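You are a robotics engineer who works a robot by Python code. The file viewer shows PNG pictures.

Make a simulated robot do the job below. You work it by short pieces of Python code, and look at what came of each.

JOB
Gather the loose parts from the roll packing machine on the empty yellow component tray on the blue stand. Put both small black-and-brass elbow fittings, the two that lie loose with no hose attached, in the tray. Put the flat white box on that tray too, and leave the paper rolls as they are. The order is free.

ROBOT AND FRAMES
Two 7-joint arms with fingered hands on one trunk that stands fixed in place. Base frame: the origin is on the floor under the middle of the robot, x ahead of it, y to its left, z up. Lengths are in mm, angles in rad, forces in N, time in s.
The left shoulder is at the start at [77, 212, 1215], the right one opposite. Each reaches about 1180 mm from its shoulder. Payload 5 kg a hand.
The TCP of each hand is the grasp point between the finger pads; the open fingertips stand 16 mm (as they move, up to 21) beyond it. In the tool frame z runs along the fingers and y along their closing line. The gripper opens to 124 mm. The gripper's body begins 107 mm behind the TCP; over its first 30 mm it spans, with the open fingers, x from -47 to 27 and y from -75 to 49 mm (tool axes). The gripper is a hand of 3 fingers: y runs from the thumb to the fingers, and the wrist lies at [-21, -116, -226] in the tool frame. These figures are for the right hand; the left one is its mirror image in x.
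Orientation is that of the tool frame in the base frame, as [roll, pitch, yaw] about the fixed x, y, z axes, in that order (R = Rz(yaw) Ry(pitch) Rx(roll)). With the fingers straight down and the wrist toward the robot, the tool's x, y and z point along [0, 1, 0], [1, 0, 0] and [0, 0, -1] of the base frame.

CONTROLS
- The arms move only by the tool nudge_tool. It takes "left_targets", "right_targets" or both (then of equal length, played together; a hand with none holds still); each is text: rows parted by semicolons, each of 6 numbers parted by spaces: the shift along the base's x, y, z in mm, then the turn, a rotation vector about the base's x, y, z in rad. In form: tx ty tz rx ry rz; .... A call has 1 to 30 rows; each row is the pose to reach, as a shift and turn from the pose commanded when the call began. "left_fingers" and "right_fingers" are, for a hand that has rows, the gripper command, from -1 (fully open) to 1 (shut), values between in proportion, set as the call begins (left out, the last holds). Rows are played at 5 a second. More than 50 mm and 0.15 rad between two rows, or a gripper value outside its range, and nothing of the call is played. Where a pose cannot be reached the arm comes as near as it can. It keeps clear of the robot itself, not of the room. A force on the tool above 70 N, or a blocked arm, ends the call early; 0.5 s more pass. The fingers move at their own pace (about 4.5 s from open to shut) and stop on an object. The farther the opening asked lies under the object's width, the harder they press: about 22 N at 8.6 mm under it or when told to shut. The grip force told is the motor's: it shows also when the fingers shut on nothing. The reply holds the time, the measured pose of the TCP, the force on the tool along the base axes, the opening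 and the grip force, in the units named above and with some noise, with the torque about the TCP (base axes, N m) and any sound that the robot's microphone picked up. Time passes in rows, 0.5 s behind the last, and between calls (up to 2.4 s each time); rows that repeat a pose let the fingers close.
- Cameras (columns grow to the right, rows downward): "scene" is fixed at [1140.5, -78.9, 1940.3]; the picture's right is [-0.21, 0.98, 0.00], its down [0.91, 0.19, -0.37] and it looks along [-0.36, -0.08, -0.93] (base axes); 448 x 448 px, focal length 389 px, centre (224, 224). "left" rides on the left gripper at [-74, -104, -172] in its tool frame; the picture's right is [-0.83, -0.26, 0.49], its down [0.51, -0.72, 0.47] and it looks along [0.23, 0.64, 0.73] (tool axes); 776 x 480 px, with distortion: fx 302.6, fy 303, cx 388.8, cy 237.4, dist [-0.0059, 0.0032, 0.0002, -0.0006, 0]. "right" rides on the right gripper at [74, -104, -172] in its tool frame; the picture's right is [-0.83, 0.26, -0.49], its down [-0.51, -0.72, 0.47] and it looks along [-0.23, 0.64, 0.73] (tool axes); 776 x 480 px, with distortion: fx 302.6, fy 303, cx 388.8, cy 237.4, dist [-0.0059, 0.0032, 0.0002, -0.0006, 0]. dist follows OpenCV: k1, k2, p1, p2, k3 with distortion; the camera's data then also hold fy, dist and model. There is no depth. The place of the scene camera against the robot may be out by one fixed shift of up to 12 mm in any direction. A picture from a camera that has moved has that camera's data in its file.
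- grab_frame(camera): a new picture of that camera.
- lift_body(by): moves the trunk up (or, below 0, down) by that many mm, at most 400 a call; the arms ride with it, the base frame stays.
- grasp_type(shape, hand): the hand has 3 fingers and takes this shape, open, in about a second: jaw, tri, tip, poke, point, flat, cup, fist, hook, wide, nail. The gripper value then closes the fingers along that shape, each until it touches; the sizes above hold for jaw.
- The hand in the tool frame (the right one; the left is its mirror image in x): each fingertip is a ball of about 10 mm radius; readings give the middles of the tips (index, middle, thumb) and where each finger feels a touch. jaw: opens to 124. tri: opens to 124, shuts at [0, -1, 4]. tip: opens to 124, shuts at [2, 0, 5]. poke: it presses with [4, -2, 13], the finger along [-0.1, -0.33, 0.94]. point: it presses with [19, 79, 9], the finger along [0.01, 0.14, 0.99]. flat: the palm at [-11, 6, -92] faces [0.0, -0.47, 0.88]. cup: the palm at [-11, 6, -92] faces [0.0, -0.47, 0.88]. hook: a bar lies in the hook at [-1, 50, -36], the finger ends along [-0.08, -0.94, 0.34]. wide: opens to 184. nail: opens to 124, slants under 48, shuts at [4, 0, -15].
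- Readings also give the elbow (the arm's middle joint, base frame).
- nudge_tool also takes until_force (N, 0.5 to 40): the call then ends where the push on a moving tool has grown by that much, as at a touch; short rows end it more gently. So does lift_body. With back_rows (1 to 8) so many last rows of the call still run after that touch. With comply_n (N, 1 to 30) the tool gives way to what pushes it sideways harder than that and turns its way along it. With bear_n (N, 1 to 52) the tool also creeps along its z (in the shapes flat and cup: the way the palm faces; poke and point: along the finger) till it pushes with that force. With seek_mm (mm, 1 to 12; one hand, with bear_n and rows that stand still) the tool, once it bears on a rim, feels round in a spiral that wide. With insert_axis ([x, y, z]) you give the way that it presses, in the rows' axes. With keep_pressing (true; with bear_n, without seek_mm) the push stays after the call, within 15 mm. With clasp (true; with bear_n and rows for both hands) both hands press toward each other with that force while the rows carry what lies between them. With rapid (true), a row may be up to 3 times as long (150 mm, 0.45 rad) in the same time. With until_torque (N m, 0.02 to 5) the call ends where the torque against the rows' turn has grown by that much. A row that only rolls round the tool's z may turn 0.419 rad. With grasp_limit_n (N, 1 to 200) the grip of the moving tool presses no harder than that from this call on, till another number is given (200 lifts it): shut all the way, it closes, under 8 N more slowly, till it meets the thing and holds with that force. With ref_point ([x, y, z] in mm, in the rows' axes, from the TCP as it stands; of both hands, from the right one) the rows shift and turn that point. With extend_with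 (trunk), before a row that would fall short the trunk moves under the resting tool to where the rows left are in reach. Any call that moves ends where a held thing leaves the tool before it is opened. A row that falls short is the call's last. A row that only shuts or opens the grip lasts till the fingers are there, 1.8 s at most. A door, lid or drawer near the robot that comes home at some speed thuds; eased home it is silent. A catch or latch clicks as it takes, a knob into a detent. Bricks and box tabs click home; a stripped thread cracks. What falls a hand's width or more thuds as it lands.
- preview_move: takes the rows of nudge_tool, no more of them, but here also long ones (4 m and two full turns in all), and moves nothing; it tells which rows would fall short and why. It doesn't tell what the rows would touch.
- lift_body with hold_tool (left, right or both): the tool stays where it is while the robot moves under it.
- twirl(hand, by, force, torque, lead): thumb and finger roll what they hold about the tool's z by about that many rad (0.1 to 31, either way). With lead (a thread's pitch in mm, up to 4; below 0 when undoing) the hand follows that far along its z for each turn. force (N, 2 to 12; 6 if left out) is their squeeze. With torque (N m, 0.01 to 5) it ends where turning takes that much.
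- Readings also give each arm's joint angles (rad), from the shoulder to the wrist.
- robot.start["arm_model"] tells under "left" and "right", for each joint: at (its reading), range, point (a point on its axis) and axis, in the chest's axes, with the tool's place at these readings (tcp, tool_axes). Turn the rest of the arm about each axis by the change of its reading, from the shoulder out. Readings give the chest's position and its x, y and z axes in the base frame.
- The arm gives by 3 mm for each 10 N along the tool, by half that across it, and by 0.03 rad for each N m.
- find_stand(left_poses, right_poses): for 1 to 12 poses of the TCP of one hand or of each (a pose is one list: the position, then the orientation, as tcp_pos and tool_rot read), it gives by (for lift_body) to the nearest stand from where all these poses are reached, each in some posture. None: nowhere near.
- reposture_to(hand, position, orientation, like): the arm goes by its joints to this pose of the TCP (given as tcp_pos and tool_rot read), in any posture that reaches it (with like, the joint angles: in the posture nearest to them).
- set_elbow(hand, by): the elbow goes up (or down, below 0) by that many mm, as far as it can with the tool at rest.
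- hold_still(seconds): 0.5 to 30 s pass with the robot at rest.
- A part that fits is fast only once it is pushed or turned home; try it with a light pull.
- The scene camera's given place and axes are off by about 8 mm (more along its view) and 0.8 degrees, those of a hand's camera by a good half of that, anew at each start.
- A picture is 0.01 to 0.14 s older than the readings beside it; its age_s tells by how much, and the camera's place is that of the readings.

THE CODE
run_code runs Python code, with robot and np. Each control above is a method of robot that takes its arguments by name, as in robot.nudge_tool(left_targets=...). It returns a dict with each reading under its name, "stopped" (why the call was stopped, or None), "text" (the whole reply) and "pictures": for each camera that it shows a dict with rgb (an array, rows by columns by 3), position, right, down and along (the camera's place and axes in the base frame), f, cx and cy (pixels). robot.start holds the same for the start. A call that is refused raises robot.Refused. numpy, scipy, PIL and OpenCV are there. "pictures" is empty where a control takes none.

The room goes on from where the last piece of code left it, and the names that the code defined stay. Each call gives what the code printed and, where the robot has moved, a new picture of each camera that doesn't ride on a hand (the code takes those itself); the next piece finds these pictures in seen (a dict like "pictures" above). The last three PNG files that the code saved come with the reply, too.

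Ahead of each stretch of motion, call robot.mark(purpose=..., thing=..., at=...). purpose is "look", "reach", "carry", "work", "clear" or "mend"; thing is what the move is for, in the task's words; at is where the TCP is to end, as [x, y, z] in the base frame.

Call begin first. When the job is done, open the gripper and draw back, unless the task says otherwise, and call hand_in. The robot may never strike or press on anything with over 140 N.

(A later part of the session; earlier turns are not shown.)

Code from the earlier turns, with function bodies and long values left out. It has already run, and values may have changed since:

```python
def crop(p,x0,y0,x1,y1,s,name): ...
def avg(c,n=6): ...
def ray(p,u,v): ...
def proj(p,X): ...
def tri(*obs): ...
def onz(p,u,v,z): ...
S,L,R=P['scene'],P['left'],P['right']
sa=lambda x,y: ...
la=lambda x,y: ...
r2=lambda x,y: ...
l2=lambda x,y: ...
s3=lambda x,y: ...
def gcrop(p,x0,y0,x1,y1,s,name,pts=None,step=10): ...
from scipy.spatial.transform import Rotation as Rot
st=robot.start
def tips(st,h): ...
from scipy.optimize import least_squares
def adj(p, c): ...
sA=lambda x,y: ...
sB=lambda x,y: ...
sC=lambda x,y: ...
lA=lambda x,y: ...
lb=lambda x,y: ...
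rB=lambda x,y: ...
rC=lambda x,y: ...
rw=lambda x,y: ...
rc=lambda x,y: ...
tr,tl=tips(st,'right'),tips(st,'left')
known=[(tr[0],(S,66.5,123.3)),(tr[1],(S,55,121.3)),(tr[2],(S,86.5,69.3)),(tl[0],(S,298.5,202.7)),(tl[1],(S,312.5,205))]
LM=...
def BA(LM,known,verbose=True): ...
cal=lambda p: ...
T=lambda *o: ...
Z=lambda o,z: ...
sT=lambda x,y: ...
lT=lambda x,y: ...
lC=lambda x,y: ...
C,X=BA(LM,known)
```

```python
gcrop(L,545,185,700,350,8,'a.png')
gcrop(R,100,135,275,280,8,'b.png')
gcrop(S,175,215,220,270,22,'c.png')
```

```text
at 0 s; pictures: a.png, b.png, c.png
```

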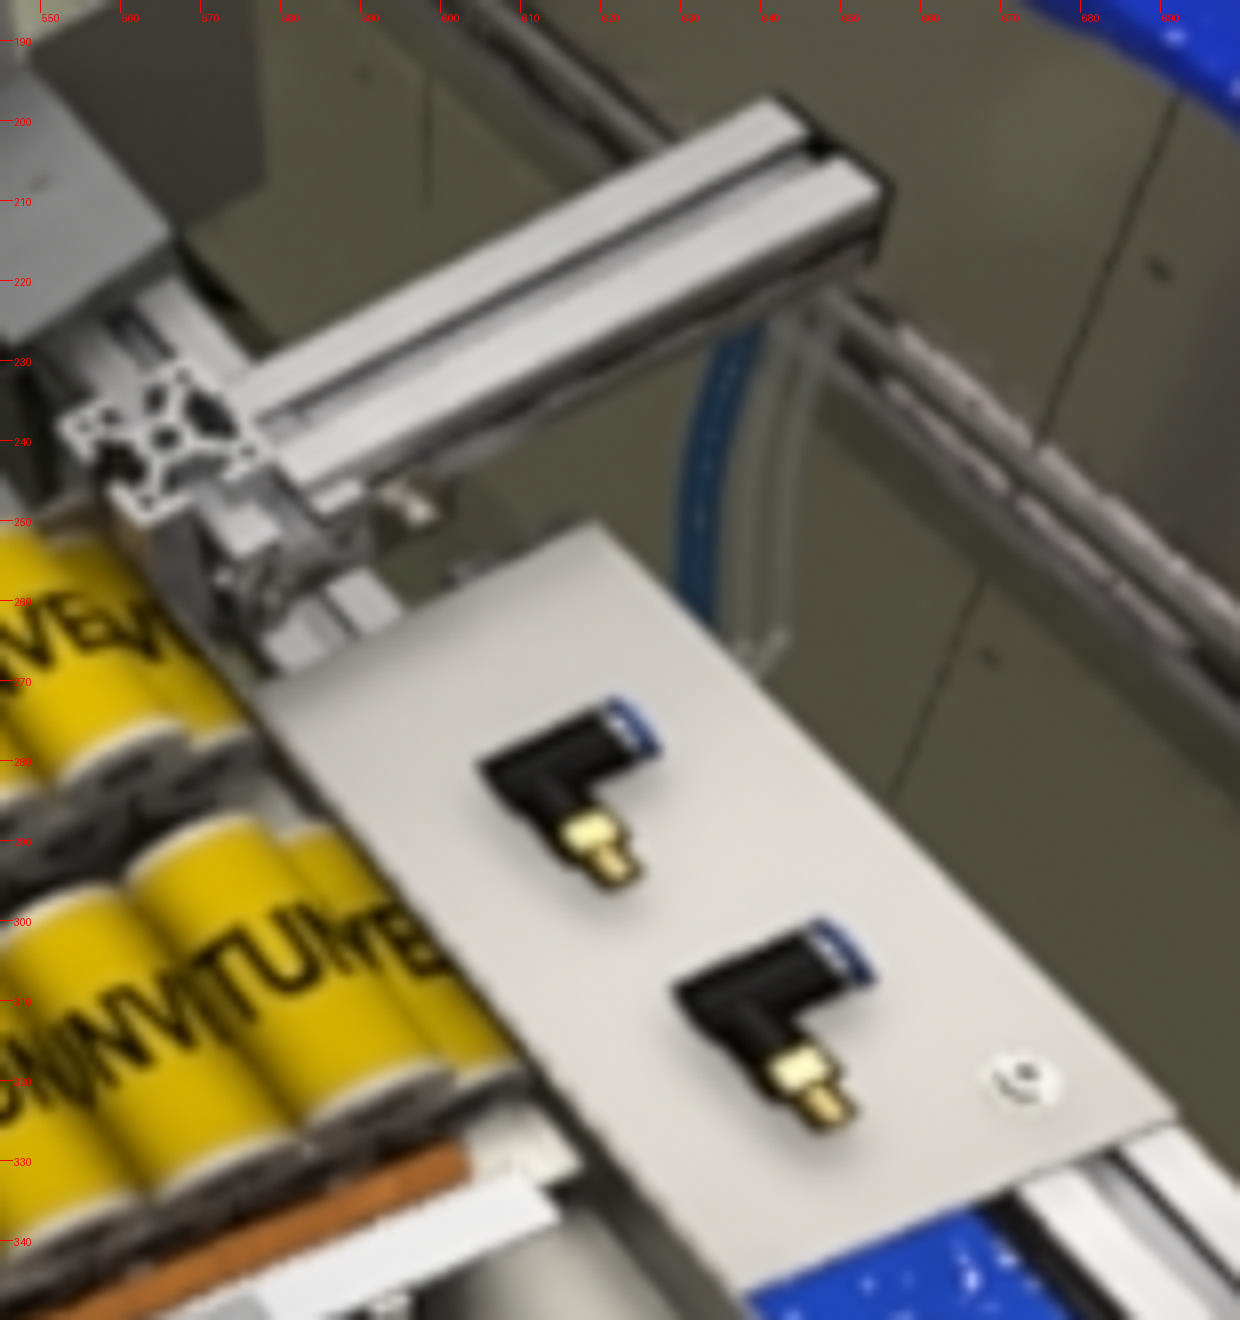

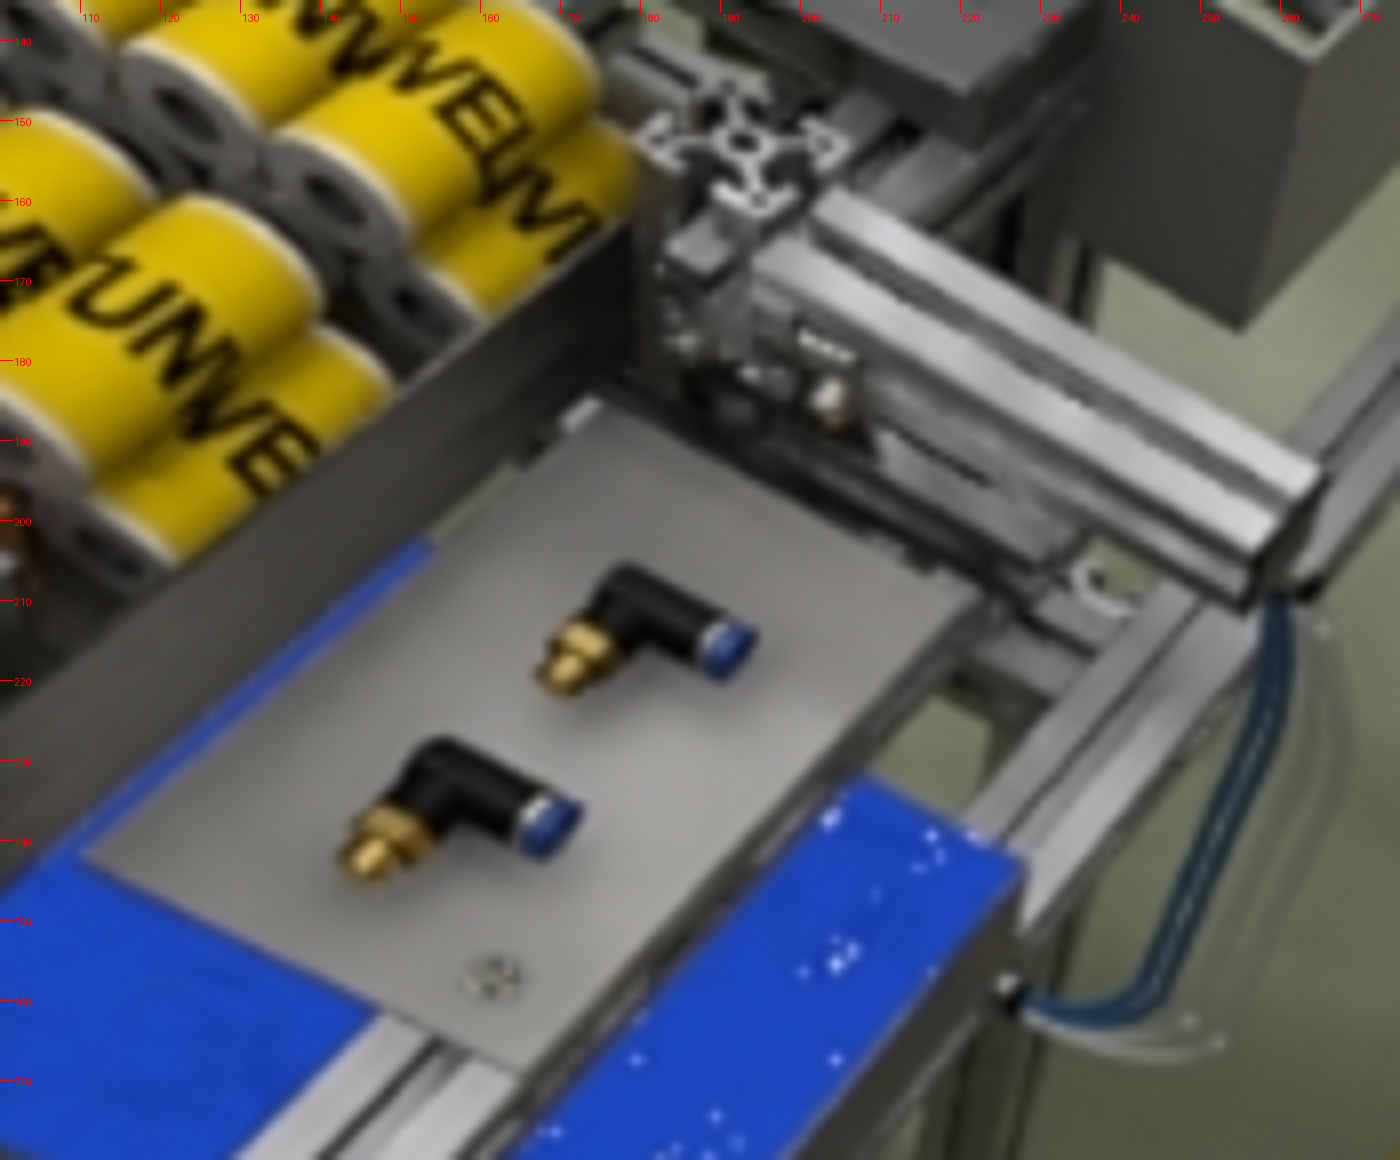

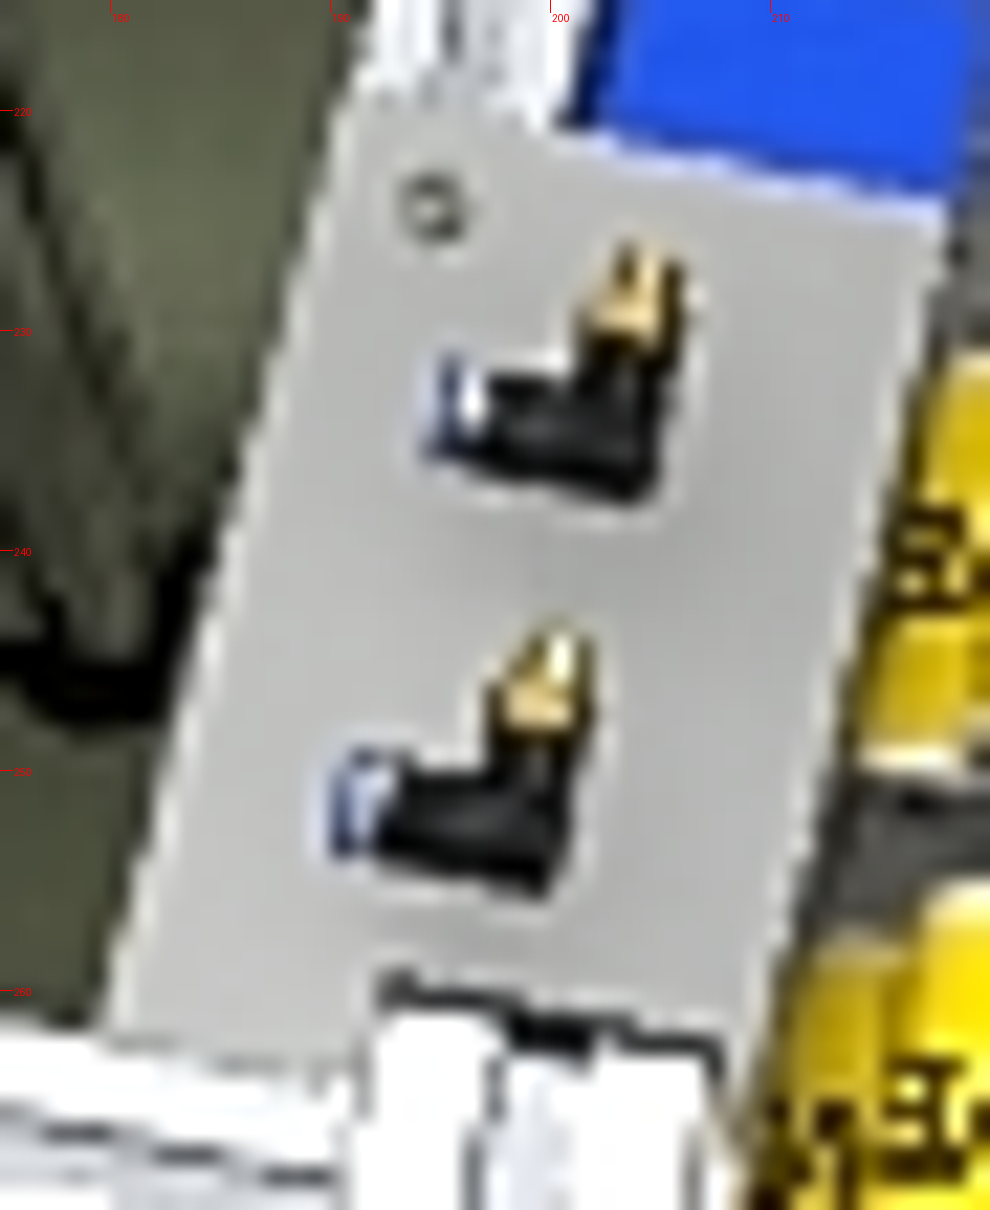

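```python
lF=lambda x,y:(L,545+x/8,185+y/8)
rF=lambda x,y:(R,100+x/8,135+y/8)
sF=lambda x,y:(S,175+x/22,215+y/22)
print('near collet',T(lF(848,950),rF(556,828),sF(437,408)))
print('near thread',T(lF(833,1118),rF(364,863),sF(655,250)))
print('far collet',T(lF(640,725),rF(733,652),sF(338,805)))
print('far thread',T(lF(625,878),rF(560,675),sF(563,630)))
for o in [lF(670,992),lF(815,920),lF(875,978),lF(775,1015),lF(476,768),lF(612,698),lF(662,748),lF(570,785),sF(645,505),sF(548,895)]: print(Z(o,879))
print('rail',T(lF(882,190),rF(1252,552)),T(lF(772,95),rF(1325,468)),T(lF(310,485),rF(755,265)))
print('bracket',T(lF(250,555),rF(703,275)))
print('plate',T(lF(597,520),rF(977,598)),T(lF(1180,1112),rF(520,1073)),Z(rF(80,855),871))
# wall top edge
for z in [900,915,930,945]: print(z,Z(lF(400,900),z),Z(lF(380,900),z),Z(rF(400,385),z))
print('roll ends',T(rF(338,203),lF(130,775)),T(rF(420,308),lF(225,760)))
def RM(y,z):
    y=np.array(y,float);z=np.array(z,float);z/=np.linalg.norm(z);y-=z*(y@z);y/=np.linalg.norm(y);return np.array([np.cross(y,z),y,z]).T
eul=lambda M:Rot.from_matrix(M).as_euler('xyz').tolist()
a=np.radians(32);Rb=RM([0,1,0],[np.sin(a),0,-np.cos(a)]);R0=RM([1,0,0],[0,0,-1])
print(robot.find_stand(right_poses=[[780,-250,885]+eul(R0),[835,-250,885]+eul(R0),[955,98,1062]+eul(Rb),[742,-560,850]+eul(Rb),[790,-640,850]+eul(R0)])['text'])
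print(robot.preview_move(left_targets='-20 100 15 0 0 0;-40 200 30 0 0 0;-60 320 40 0 0 0',right_targets='40 100 -30 0 0 0;100 240 -150 0 0 0;120 270 -270 0 0 0')['text'])
for y in [330,370,400]:
    o,d=ray(cal(L),*lC(120,85)[1:]);print(o+d*(y-o[1])/d[1])
    o,d=ray(cal(L),*lC(400,790)[1:]);print(o+d*(y-o[1])/d[1])
```

```text
near collet (array([ 778.6, -257.6,  880.9]), [0.6, 0.7, 1.0])
near thread (array([ 752.9, -235.3,  881.9]), [0.8, 1.3, 0.7])
far collet (array([ 833.6, -257.8,  880. ]), [1.0, 1.1, 1.2])
far thread (array([ 806.9, -235.4,  883. ]), [1.0, 1.5, 0.6])
[ 784.3 -228.1  879. ]
[ 785.6 -257.3  879. ]
[ 772. -258.  879.]
[ 773.  -239.9  879. ]
[ 839.3 -228.3  879. ]
[ 840.3 -258.   879. ]
[ 827.  -258.5  879. ]
[ 828.  -240.1  879. ]
[ 786.3 -228.9  879. ]
[ 840.7 -229.3  879. ]
rail (array([ 885.9, -341.1,  941. ]), [0.2, 0.2]) (array([ 914.8, -341.8,  942.4]), [0.5, 0.5]) (array([ 885.1, -225. ,  942.2]), [0.2, 0.2])
bracket (array([ 886.2, -211.6,  924.7]), [1.4, 1.4])
plate (array([ 879.9, -284.1,  870.9]), [1.1, 1.1]) (array([ 733.4, -282.4,  872.3]), [0.1, 0.1]) [ 734.5 -194.9  871. ]
900 [ 815.5 -195.3  900. ] [ 817.2 -192.2  900. ] [ 841.8 -177.9  900. ]
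915 [ 811.2 -192.3  915. ] [ 812.8 -189.4  915. ] [ 833.8 -185.4  915. ]
930 [ 807.  -189.4  930. ] [ 808.5 -186.6  930. ] [ 825.8 -193.   930. ]
945 [ 802.7 -186.5  945. ] [ 804.2 -183.7  945. ] [ 817.8 -200.5  945. ]
roll ends (array([ 849.4, -162.5,  938.8]), [0.9, 0.9]) (array([ 847.2, -180.9,  924.6]), [0.7, 0.7])
by: -300.0
every row is in reach
left fingertips at the last pose, as now bent (base frame): [[768.0, 300.0, 1338.0], [768.0, 325.0, 1337.0], [625.0, 309.0, 1340.0]]
right fingertips at the last pose, as now bent (base frame): [[847.0, -243.0, 995.0], [848.0, -268.0, 994.0], [704.0, -252.0, 997.0]]
[1273.9366507   330.         1356.35725378]
[ 917.94126746  330.         1152.05265566]
[1334.19188682  370.         1344.74258711]
[ 943.75015018  370.         1120.66933827]
[1379.38331392  400.         1336.0315871 ]
[ 963.10681223  400.         1097.13185023]
at 0 s; pictures: scene
```

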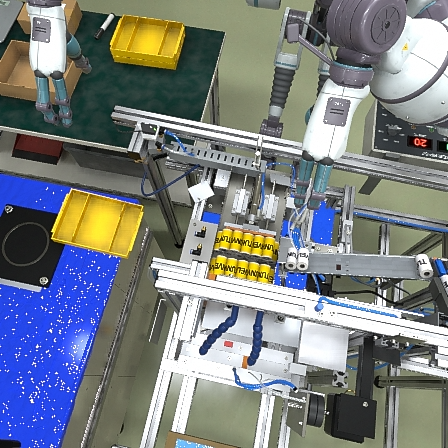

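```python
AM=robot.start['arm_model']
def fk(h,q,st):
    m=AM[h];Rr=np.eye(3);t=np.zeros(3);pts=[]
    for i in range(7):
        p=np.array(m['point'][i]);pts.append(Rr@p+t)
        Ri=Rot.from_rotvec(np.array(m['axis'][i])*(q[i]-m['at'][i])).as_matrix()
        t=t+Rr@(p-Ri@p);Rr=Rr@Ri
    Ch=np.array(st['chest axes']).T;c=np.array(st['chest position'])
    return c+Ch@(Rr@np.array(m['tcp'])+t),Ch@Rr@np.array(m['tool_axes']).T,[c+Ch@p for p in pts]
def ik(h,p,M,q0,st,w=0.5):
    lo,hi=np.array(AM[h]['range']).T
    def r(q):
        a,b,_=fk(h,q,st);return np.r_[a-p,300*Rot.from_matrix(b@M.T).as_rotvec(),w*(q-q0)]
    s=least_squares(r,np.clip(q0,lo+1e-3,hi-1e-3),bounds=(lo,hi));return s.x,np.linalg.norm(r(s.x)[:6])
q0=np.array(st['right_joint angles'])
for n,p,M in [('n',[780,-250,885],R0),('f',[835,-250,885],R0),('box',[955,98,1062],Rb),('boxput',[742,-560,850],Rb),('put',[790,-640,850],R0),('put2',[790,-478,830],R0),('put3',[740,-640,850],R0)]:
    q,e=ik('right',np.array(p),M,q0,st);_,_,pts=fk('right',q,st)
    print(n,robot.find_stand(right_poses=[p+eul(M)])['text'],q.round(2),round(e,1),'elbow',pts[3].round(),'wrist',pts[5].round(),np.linalg.norm(pts[5]-pts[1]).round())
```

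```text
n by: 0.0 [-0.63  2.32  0.75  1.88  0.96 -0.74  1.4 ] 0.0 elbow [ 399. -546. 1335.] wrist [ 664. -271. 1111.] 600.0
f by: 0.0 [-0.65  2.41  0.74  1.72  1.07 -0.67  1.31] 0.0 elbow [ 427. -514. 1338.] wrist [ 719. -271. 1111.] 654.0
box by: -300.0 [-1.03  2.57  1.57  1.53  1.59 -0.6  -0.82] 94.1 elbow [ 497. -442. 1227.] wrist [ 782. -103. 1236.] 715.0
boxput by: -100.0 [-0.82  1.85  0.89  1.41  2.65 -0.8  -2.26] 0.0 elbow [ 235. -664. 1230.] wrist [ 641. -676. 1053.] 748.0
put by: -100.0 [-0.59  2.01  0.52  1.36  1.9  -0.39  0.05] 0.0 elbow [ 286. -637. 1288.] wrist [ 674. -661. 1076.] 761.0
put2 by: 0.0 [-0.61  2.1   0.56  1.63  1.19 -0.43  0.9 ] 0.0 elbow [ 323. -614. 1301.] wrist [ 674. -499. 1056.] 682.0
put3 by: 0.0 [-0.42  1.92  0.39  1.5   1.74 -0.39  0.17] 0.0 elbow [ 239. -656. 1294.] wrist [ 624. -661. 1076.] 722.0
at 0 s; pictures: scene
```

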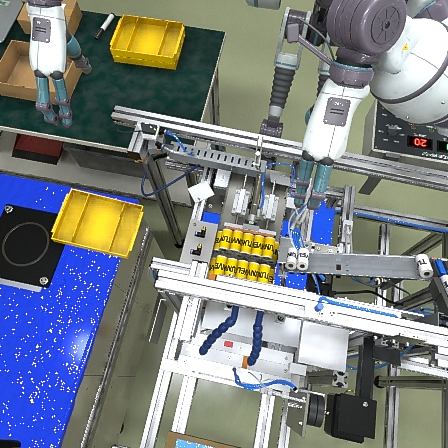

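```python
rng=np.random.default_rng(0)
def multi(h,p,M,n=14,st=st):
    lo,hi=np.array(AM[h]['range']).T;out=[]
    for i in range(n):
        q,e=ik(h,np.array(p,float),M,rng.uniform(lo,hi),st,w=0.05);out.append((e,q))
    out.sort(key=lambda t:t[0]);return out
def Rp(a,sy=1,yaw=0):
    a=np.radians(a);return Rot.from_euler('z',yaw,degrees=True).as_matrix()@RM([0,sy,0],[np.sin(a),0,-np.cos(a)])
for a in [25,35,50]:
    print('a',a,robot.find_stand(right_poses=[[955,98,1062]+eul(Rp(a))])['text'])
    for e,q in multi('right',[955,98,1062],Rp(a),10)[:5]:
        print('  ',round(e,1),q.round(2),fk('right',q,st)[2][3].round())
for sy in [1,-1]:
    print('left',sy,robot.find_stand(left_poses=[[955,98,1062]+eul(Rp(32,sy))])['text'])
    for yaw in [0,-90,180,90]:
        c=np.array([788,-560,865])-Rot.from_euler('z',yaw,degrees=True).apply([46,0,0])
        e,q=multi('left',c,Rp(32,sy,yaw),6)[0]
        print('   put',yaw,robot.find_stand(left_poses=[list(c)+eul(Rp(32,sy,yaw))])['text'],round(e),q.round(2),fk('left',q,st)[2][3].round())
```

```text
a 25 by: -300.0
   0.0 [ 1.72  0.04 -0.59  1.07  1.   -1.42 -1.08] [ 535. -212. 1074.]
   0.0 [ 2.59  0.04 -2.57  1.07  0.12  0.59  1.48] [ 508. -210. 1423.]
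   0.0 [ 1.66 -0.07 -0.36  1.07 -2.36  1.52  1.97] [ 526. -165. 1052.]
   24.8 [ 2.59  0.07 -2.57  1.12 -2.86 -0.54 -1.83] [ 508. -226. 1424.]
   24.8 [ 2.59  0.07 -2.57  1.12 -2.86 -0.54 -1.83] [ 508. -226. 1424.]
a 35 by: -300.0
   0.0 [ 2.61  0.11 -2.48  1.23 -0.03  0.34  1.46] [ 503. -244. 1431.]
   0.0 [ 1.67  0.12 -0.67  1.23  0.98 -1.28 -1.07] [ 526. -247. 1051.]
   0.0 [ 2.34  0.31 -1.93  1.23 -1.13  0.54  2.15] [ 530. -324. 1324.]
   0.0 [ 1.55 -0.13 -0.25  1.23  0.61 -1.49 -1.28] [ 502. -141. 1005.]
   0.0 [ 1.53 -0.4   0.16  1.23  0.22 -1.61 -1.55] [ 473.  -30. 1015.]
a 50 by: 0.0
   0.0 [ 1.39 -0.37  0.04  1.42 -2.86  1.44  1.5 ] [443. -40. 957.]
   0.0 [ 2.32  0.37 -1.93  1.42 -1.79  0.36  2.6 ] [ 523. -355. 1313.]
   0.0 [ 2.6   0.19 -2.43  1.42 -2.07  0.01 -3.  ] [ 501. -277. 1428.]
   66.7 [-1.08  2.57  1.57  1.6   1.15 -0.48 -0.63] [ 497. -442. 1209.]
   66.7 [-1.08  2.57  1.57  1.6   1.15 -0.48 -0.63] [ 497. -442. 1209.]
left 1 by: 0.0
   put 0 by: None 182 [ 1.76 -0.4  -1.55  1.07  0.61 -1.77  3.  ] [ 482.   -8. 1082.]
   put -90 by: -300.0 0 [ 1.76 -0.31 -1.5   0.93  0.64 -0.9   1.66] [ 499.   30. 1078.]
   put 180 by: None 161 [ 1.88 -0.4  -1.57  0.43  2.24 -0.98 -0.73] [ 494.   -8. 1129.]
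   put 90 by: None 318 [ 1.95 -0.4  -1.57  0.73  1.82 -1.55 -1.84] [ 499.   -8. 1159.]
left -1 by: 0.0
   put 0 by: None 17 [ 1.82 -0.4  -1.57  0.9  -2.21  0.71  2.88] [ 488.   -8. 1104.]
   put -90 by: None 104 [ 1.89 -0.4  -1.57  0.46 -0.9   1.34  0.59] [ 495.   -8. 1136.]
   put 180 by: None 280 [ 1.96 -0.4  -1.57  0.66  1.53 -1.73  2.5 ] [ 499.   -8. 1162.]
   put 90 by: None 215 [ 1.84 -0.4  -1.57  0.99  0.54 -1.41  1.19] [ 490.   -8. 1112.]
at 0 s; pictures: scene
```

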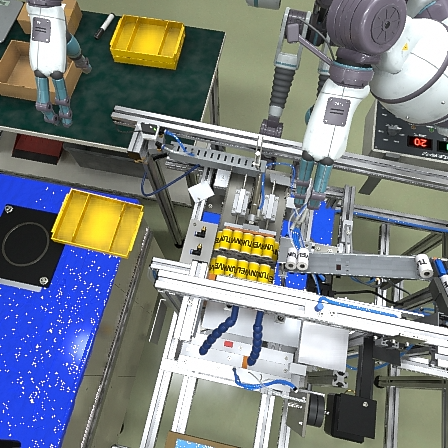

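```python
def ike(h,p,M,q0,ez,st=st):
    lo,hi=np.array(AM[h]['range']).T
    def r(q):
        a,b,pts=fk(h,q,st);return np.r_[a-p,300*Rot.from_matrix(b@M.T).as_rotvec(),0.05*(pts[3][2]-ez),0.02*(q-q0)]
    s=least_squares(r,np.clip(q0,lo+1e-3,hi-1e-3),bounds=(lo,hi));return s.x,np.linalg.norm(r(s.x)[:6])
for n,p,M in [('pre',[779,-248,1000],R0),('n',[779,-248,885],R0),('f',[834,-248,885],R0),('put',[800,-640,850],R0),('put2',[800,-475,830],R0),('prebox',[850,98,1150],Rp(35)),('box',[955,98,1062],Rp(35)),('mid',[760,-250,1150],Rp(35)),('boxput',[742,-560,850],Rp(35))]:
    print(n)
    for ez in [1100,1200,1300]:
        for w in [[1.5,-1,0],[-1.5,1,2.5]]:
            q,e=ike('right',np.array(p,float),M,np.array([2,0.6,-1.5,1.5]+w),ez)
            print('   ',round(e,1),q.round(2),fk('right',q,st)[2][3].round(),end='')
        print()
```

```text
pre
    0.0 [ 1.64  0.92 -0.98  1.91  0.91 -1.44  0.84] [ 368. -575. 1100.]    150.7 [ 2.7   0.81 -2.57  1.58 -0.7   0.45  3.  ] [ 375. -543. 1390.]
    0.0 [ 2.02  1.   -1.47  1.91  1.03 -1.24  0.98] [ 364. -595. 1200.]    150.7 [ 2.7   0.8  -2.57  1.58 -0.7   0.45  3.  ] [ 375. -543. 1390.]
    0.0 [ 2.42  0.97 -1.98  1.91  1.13 -1.03  1.11] [ 363. -587. 1300.]    150.7 [ 2.7   0.8  -2.57  1.58 -0.7   0.45  3.  ] [ 375. -543. 1391.]
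n
    0.0 [ 1.65  0.97 -1.24  1.89  0.82 -1.21  0.96] [ 354. -586. 1100.]    140.8 [ 2.51  0.8  -2.57  1.58 -0.71  0.24  3.  ] [ 404. -542. 1331.]
    0.0 [ 2.05  0.98 -1.76  1.89  0.9  -1.03  1.14] [ 371. -590. 1200.]    140.8 [ 2.51  0.8  -2.57  1.58 -0.71  0.24  3.  ] [ 404. -542. 1332.]
    0.0 [ 2.41  0.88 -2.24  1.89  0.95 -0.82  1.33] [ 391. -563. 1300.]    140.8 [ 2.51  0.8  -2.57  1.58 -0.71  0.24  3.  ] [ 404. -542. 1332.]
f
    0.0 [ 1.69  0.89 -1.26  1.73  0.85 -1.17  0.89] [ 385. -561. 1100.]    124.0 [ 2.48  0.7  -2.57  1.45 -0.65  0.27  3.  ] [ 437. -505. 1333.]
    0.0 [ 2.05  0.9  -1.76  1.73  0.96 -0.98  1.06] [ 401. -565. 1200.]    124.0 [ 2.48  0.7  -2.57  1.45 -0.65  0.27  3.  ] [ 437. -505. 1333.]
    0.0 [ 2.39  0.8  -2.23  1.73  1.04 -0.76  1.24] [ 419. -536. 1300.]    124.0 [ 2.48  0.7  -2.57  1.45 -0.65  0.27  3.  ] [ 437. -505. 1334.]
put
    0.0 [ 1.36  1.2  -0.86  1.33  1.29 -0.89  0.06] [ 242. -647. 1100.]    12.0 [ 2.5   1.11 -2.57  1.28 -1.05  0.41  3.  ] [ 299. -632. 1280.]
    0.0 [ 2.05  1.25 -1.85  1.33  1.57 -0.64  0.11] [ 259. -655. 1200.]    12.0 [ 2.5   1.11 -2.57  1.28 -1.05  0.42  3.  ] [ 299. -632. 1280.]
    0.0 [ 2.51  1.12 -2.57  1.33  1.91 -0.41  0.03] [ 293. -634. 1282.]    12.0 [ 2.5   1.11 -2.57  1.28 -1.05  0.42  3.  ] [ 299. -631. 1280.]
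put2
    0.0 [ 1.46  1.16 -1.09  1.61  1.03 -0.91  0.52] [ 266. -637. 1100.]    67.6 [ 2.45  1.   -2.57  1.41 -0.93  0.32  3.  ] [ 344. -603. 1286.]
    0.0 [ 2.06  1.18 -1.89  1.61  1.14 -0.68  0.69] [ 291. -640. 1200.]    67.6 [ 2.45  1.   -2.57  1.41 -0.93  0.32  3.  ] [ 344. -603. 1286.]
    0.0 [ 2.51  1.02 -2.56  1.61  1.21 -0.43  0.89] [ 332. -608. 1300.]    67.6 [ 2.45  1.   -2.57  1.41 -0.93  0.32  3.  ] [ 344. -603. 1286.]
prebox
    0.0 [ 1.78  0.29 -0.83  1.57  1.11 -1.34 -0.75] [ 529. -321. 1100.]    0.0 [ 1.78  0.29 -0.83  1.57 -2.03  1.34  2.4 ] [ 529. -321. 1100.]
    0.0 [ 2.02  0.42 -1.2   1.57  1.34 -1.07 -0.64] [ 526. -378. 1200.]    0.0 [ 2.02  0.42 -1.2   1.57 -1.8   1.07  2.5 ] [ 526. -378. 1200.]
    0.0 [ 2.27  0.47 -1.57  1.57  1.55 -0.82 -0.6 ] [ 511. -395. 1300.]    0.0 [ 2.27  0.47 -1.57  1.57 -1.59  0.82  2.54] [ 511. -395. 1300.]
box
    0.0 [ 1.79  0.23 -0.94  1.23  1.18 -1.12 -0.98] [ 535. -294. 1100.]    0.0 [ 1.79  0.23 -0.94  1.23 -1.97  1.12  2.17] [ 535. -294. 1100.]
    0.0 [ 2.03  0.33 -1.39  1.23  1.51 -0.86 -0.9 ] [ 540. -335. 1200.]    0.0 [ 2.03  0.33 -1.39  1.23 -1.63  0.86  2.24] [ 540. -335. 1200.]
    0.0 [ 2.28  0.33 -1.83  1.23  1.89 -0.6  -0.95] [ 533. -331. 1300.]    0.0 [ 2.28  0.33 -1.83  1.23 -1.25  0.6   2.19] [ 533. -331. 1300.]
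mid
    0.0 [ 1.59  0.94 -0.6   1.86  1.57 -1.33 -1.01] [ 354. -586. 1100.]    0.0 [ 1.59  0.94 -0.6   1.86 -1.57  1.33  2.13] [ 354. -586. 1100.]
    0.0 [ 1.96  1.11 -1.13  1.86  1.76 -1.06 -1.04] [ 320. -625. 1200.]    0.0 [ 1.96  1.11 -1.13  1.86 -1.38  1.06  2.1 ] [ 320. -625. 1200.]
    0.0 [ 2.49  1.13 -1.8   1.86  1.98 -0.82 -1.13] [ 295. -630. 1300.]    0.0 [ 2.49  1.13 -1.8   1.86 -1.16  0.82  2.01] [ 295. -630. 1300.]
boxput
    0.0 [ 1.12  1.28 -0.71  1.43  2.11 -0.99 -2.01] [ 190. -663. 1100.]    0.0 [ 1.12  1.28 -0.71  1.43 -1.03  0.99  1.13] [ 191. -663. 1100.]
    0.0 [ 2.06  1.35 -1.92  1.43  2.53 -0.8  -2.23] [ 214. -671. 1200.]    0.0 [ 2.06  1.35 -1.92  1.43 -0.61  0.8   0.91] [ 214. -671. 1200.]
    0.1 [ 2.52  1.25 -2.54  1.43  2.86 -0.73 -2.44] [ 241. -660. 1259.]    0.0 [ 2.53  1.25 -2.57  1.43 -0.26  0.72  0.68] [ 243. -659. 1262.]
at 0 s; pictures: none, as the robot has not moved
```

```python
pre=np.array([760,-295,1090.])
qp,e=ike('right',pre,R0,np.array([2,1,-1.4,1.9,1.1,-1.2,0.9]),1270);print(qp.round(2),e)
for t in np.linspace(0,1,9):
    p,M,pts=fk('right',q0+(qp-q0)*t,st);print(p.round(),M[:,2].round(2),pts[3].round(),pts[5].round())
```

```text
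[ 2.31  1.09 -1.64  1.92  1.23 -1.24  0.9 ] 4.806492404780548e-07
[ 655. -521. 1268.] [ 0.  0. -1.] [ 125. -657. 1387.] [ 539. -543. 1494.]
[ 634. -571. 1226.] [ 0.    0.08 -1.  ] [  94. -675. 1339.] [ 515. -595. 1450.]
[ 628. -586. 1174.] [ 0.    0.16 -0.99] [  86. -686. 1286.] [ 509. -619. 1397.]
[ 640. -568. 1126.] [-0.    0.23 -0.97] [ 101. -690. 1237.] [ 524. -615. 1347.]
[ 665. -524. 1089.] [-0.02  0.27 -0.96] [ 136. -687. 1202.] [ 552. -582. 1309.]
[ 695. -463. 1068.] [-0.04  0.27 -0.96] [ 183. -678. 1185.] [ 586. -527. 1289.]
[ 723. -397. 1064.] [-0.05  0.23 -0.97] [ 236. -663. 1191.] [ 617. -458. 1287.]
[ 744. -337. 1072.] [-0.04  0.13 -0.99] [ 286. -643. 1220.] [ 637. -384. 1298.]
[ 760. -295. 1090.] [-0. -0. -1.] [ 324. -619. 1270.] [ 644. -316. 1316.]
at 0 s; pictures: none, as the robot has not moved
```

```python
pre=np.array([762,-292,1125.])
qp,e=ike('right',pre,R0,qp,1280)
cmd={'left':[np.array([756.7,-11.5,1301.9]),R0.copy()],'right':[pre.copy(),R0.copy()]}
def show(r,h='right'):
    global last;last=r
    print('stopped',r['stopped'],'t',r['time_s'])
    for l in r['text'].split('\n'):
        if not l.startswith('left' if h=='right' else '###') and not l.startswith('time'): print('  ',l)
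def rows(h,wps,step=40,rstep=0.12,n=None,smooth=0):
    p0,M0=cmd[h];ps=[p0]+[np.array(w[0],float) for w in wps];Ms=[M0]
    for w in wps: Ms.append(w[1] if len(w)>1 and w[1] is not None else Ms[-1])
    d=[max(np.linalg.norm(ps[i+1]-ps[i])/(wps[i][2] if len(wps[i])>2 else step),Rot.from_matrix(Ms[i+1]@Ms[i].T).magnitude()/rstep,1e-3) for i in range(len(wps))]
    s=np.r_[0,np.cumsum(d)];n=n or int(np.ceil(s[-1]-1e-6))
    from scipy.spatial.transform import Slerp
    sl=Slerp(s,Rot.from_matrix(Ms));ts=np.linspace(0,s[-1],n+1)
    PP=np.array([np.interp(ts,s,np.array(ps)[:,k]) for k in range(3)]).T
    for _ in range(smooth): PP[1:-1]=(PP[:-2]+2*PP[1:-1]+PP[2:])/4
    out=[np.r_[PP[i]-p0,(sl(min(ts[i],s[-1]))*Rot.from_matrix(M0).inv()).as_rotvec()] for i in range(1,n+1)]
    return out,[ps[-1],Ms[-1]]
txt=lambda rr:';'.join(' '.join('%.4f'%v for v in r) for r in rr)
def go(wps,fingers=None,hold=0,step=40,smooth=0,n=None,**kw):
    rr,end=rows('right',wps,step,smooth=smooth,n=n);rr+= [rr[-1]]*hold
    if fingers is not None: kw['right_fingers']=fingers
    r=robot.nudge_tool(right_targets=txt(rr),**kw)
    cmd['right']=end
    if r['stopped'] or 'bear_n' in kw: cmd['right']=[np.array(r['right_tcp_pos']),end[1]]
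    show(r);return r
def pics(cs=('scene','left','right'),n=4):
    out=[]
    for c in cs:
        p=avg(c,n);p['cam']=c;out.append(p)
    return out
fv=lambda w:1-2*w/124
robot.mark(purpose='reach',thing='near elbow fitting',at=[779,-250,880])
r=robot.grasp_type(shape='nail',hand='right');show(r)
r=robot.reposture_to(hand='right',position=pre.tolist(),orientation=eul(R0),like=qp.tolist());show(r)
if not r['stopped']:
    r=go([([772,-268,1040],None,20),([779,-254,965],None,12)],fingers=fv(26),smooth=2)
S1,L1,R1=pics()
tp=tips(last,'right')
gcrop(cal(S1),110,120,260,290,7,'a.png',tp)
gcrop(cal(L1),520,100,776,420,4,'b.png',tp,20)
gcrop(cal(R1),0,0,776,480,2,'c.png',tp+[[779,-258,880],[753,-235,882],[833.6,-258,880]],20)
```

```text
stopped None t 0.9
   right_tcp_pos: [656.5, -520.8, 1269.5]
   right_tool_rot: [3.141, 0.0, 1.572]
   right_ft_force: [-0.7, -0.5, 0.2]
   right_ft_torque: [0.0, 0.02, 0.0]
   right_gripper_width: 118.9
   right_finger_force: 0.0
   right_shape: nail
   right_fingertips: [[1.0, 67.2, 4.1], [-13.4, -3.7, -51.3], [0.3, -72.5, 2.3]]
   right_joint angles: [0.419, 1.918, 0.405, 1.784, 1.761, -1.173, 0.365]
   right_elbow: [124.3, -654.7, 1385.5]
   trunk travel left (down, up): [-409.0, 154.0]
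   chest position: [58.7, 0.2, 1223.9]
   chest axes: [[0.8742, 0.0, -0.4855], [0.0, 1.0, 0.0], [0.4855, 0.0, 0.8742]]
stopped None t 7.6
   right_tcp_pos: [762.2, -291.3, 1125.3]
   right_tool_rot: [3.141, 0.002, 1.571]
   right_ft_force: [0.1, 0.3, -0.4]
   right_ft_torque: [-0.01, 0.0, 0.02]
   right_gripper_width: 118.8
   right_finger_force: 0.1
   right_shape: nail
   right_fingertips: [[1.0, 67.2, 4.1], [-12.1, -4.8, -57.3], [0.3, -72.5, 2.3]]
   right_joint angles: [2.269, 1.07, -1.518, 1.901, 1.246, -1.319, 0.867]
   right_elbow: [331.6, -613.6, 1266.3]
   trunk travel left (down, up): [-409.0, 154.0]
   chest position: [58.5, 0.4, 1224.4]
   chest axes: [[0.8746, 0.0, -0.4849], [0.0, 1.0, -0.0001], [0.4849, 0.0001, 0.8746]]
stopped None t 10.3
   right_tcp_pos: [779.3, -253.5, 965.3]
   right_tool_rot: [3.141, 0.002, 1.571]
   right_ft_force: [0.6, 0.5, -0.2]
   right_ft_torque: [-0.04, -0.07, -0.01]
   right_gripper_width: 26.1
   right_finger_force: 0.1
   right_shape: nail
   right_fingertips: [[5.5, 20.9, -14.4], [-13.9, -4.6, -57.5], [2.1, -23.2, -16.7]]
   right_joint angles: [2.075, 1.012, -1.618, 1.915, 1.009, -1.152, 1.035]
   right_elbow: [361.3, -598.0, 1211.1]
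   right joints allow a turn about the tool's z of: [2.269, -3.665]
   trunk travel left (down, up): [-409.0, 154.0]
   chest position: [59.9, -0.8, 1222.8]
   chest axes: [[0.8736, 0.0001, -0.4866], [-0.0001, 1.0, 0.0], [0.4866, 0.0, 0.8736]]
at 10 s; pictures: scene, a.png, b.png, c.png
```

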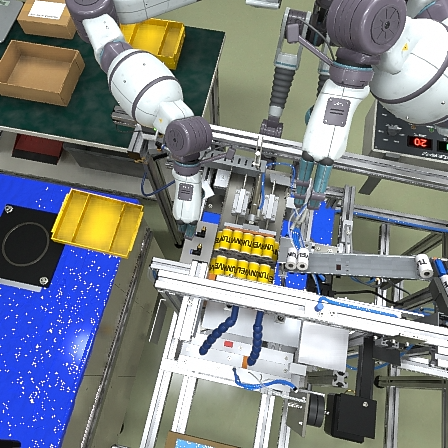

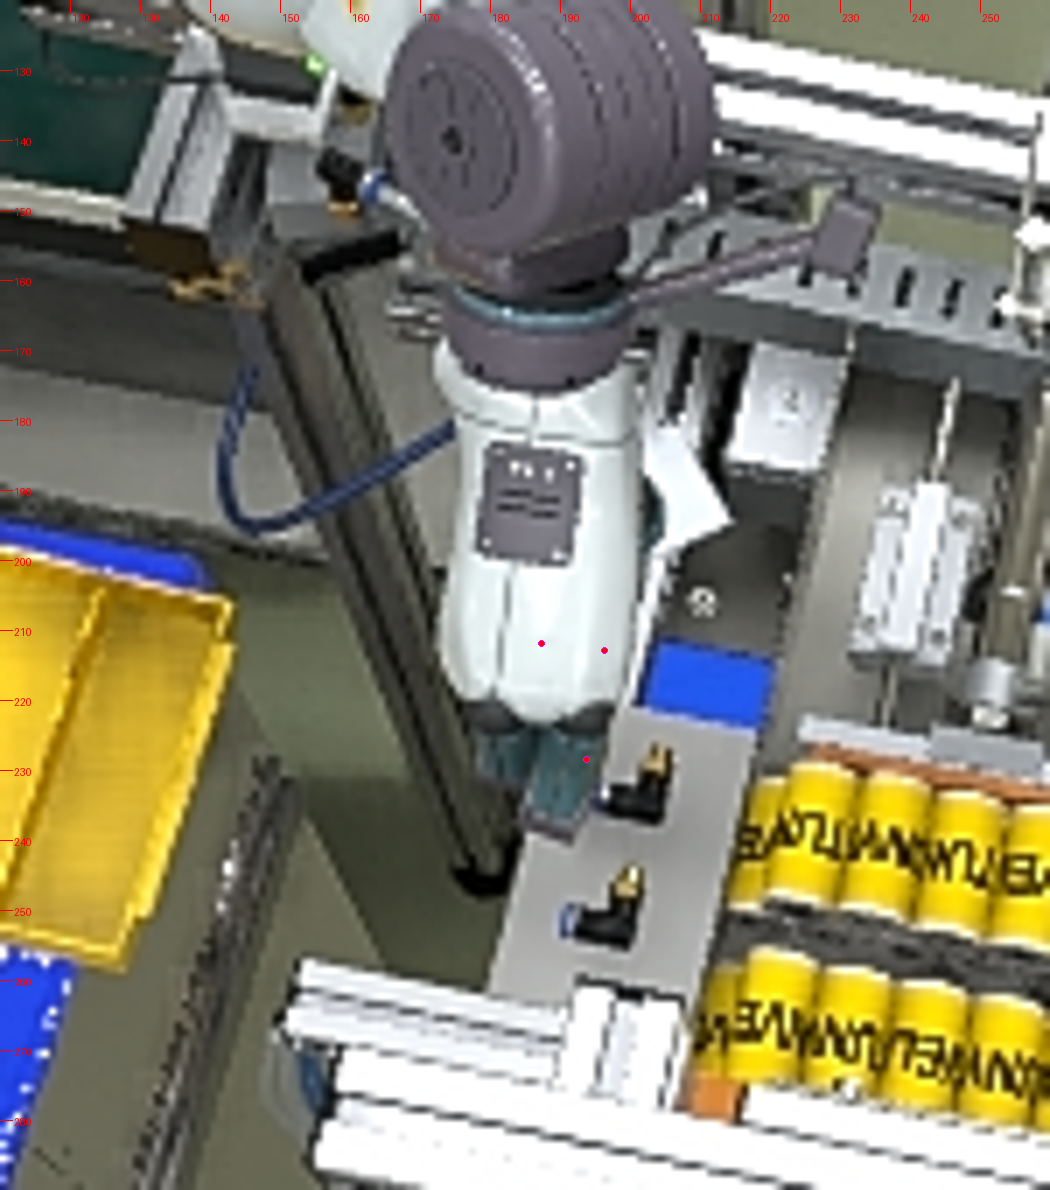

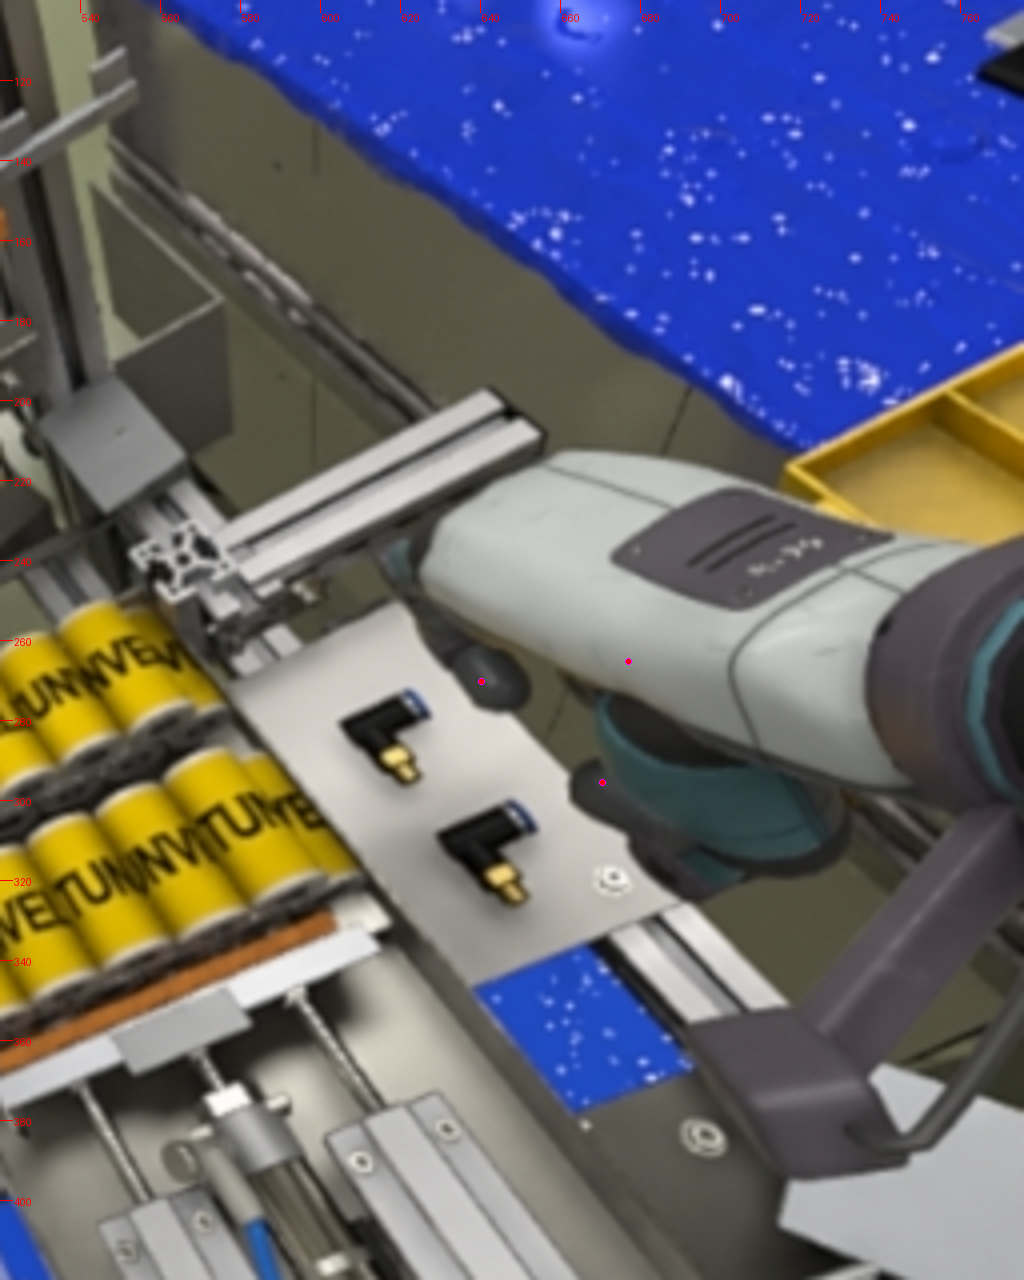

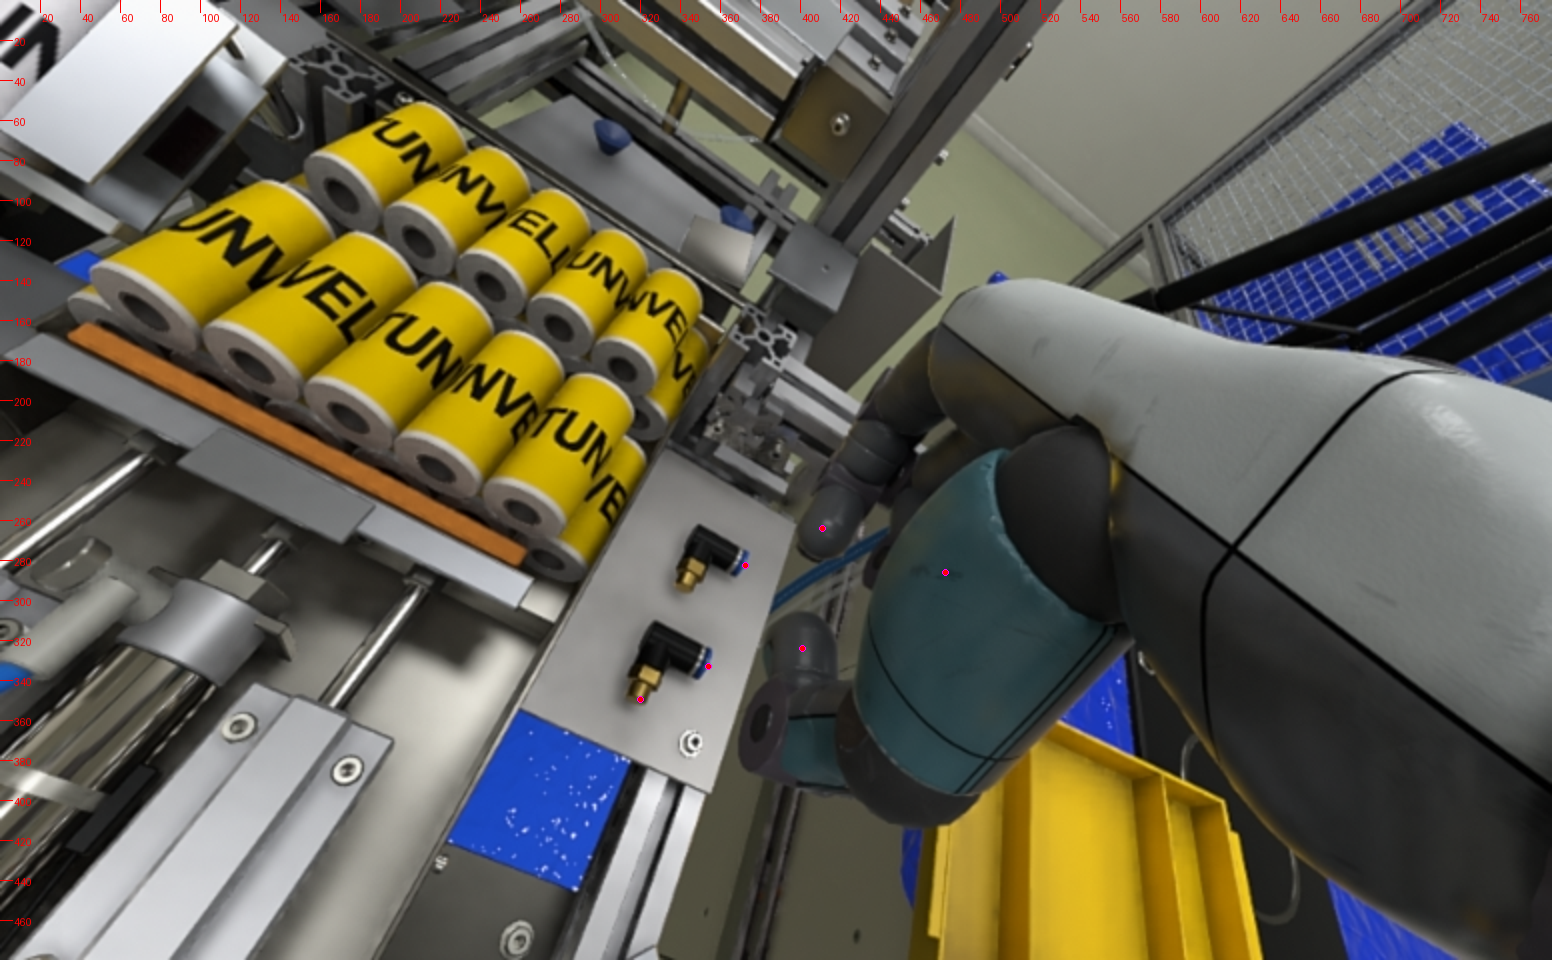

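```python
r1=lambda x,y:(R1,x/2,y/2); l1=lambda x,y:(L1,520+x/4,100+y/4); s1=lambda x,y:(S1,110+x/7,120+y/7)
print('PIP',T(s1(552,838),l1(385,550),r1(882,375)))
print('thumb IP',T(l1(690,880),r1(760,720)))
print('thumb MCP',T(l1(835,835),r1(900,820)))
gcrop(R1,280,245,430,405,8,'a.png')
gcrop(R1,330,130,500,300,7,'b.png')
```

```text
PIP (array([ 844.3, -243.8, 1013.4]), [3.7, 1.6, 4.8])
thumb IP (array([ 719.9, -235.7, 1011.5]), [4.0, 4.0])
thumb MCP (array([ 716.6, -276.6, 1004.8]), [0.5, 0.5])
at 10 s; pictures: a.png, b.png
```

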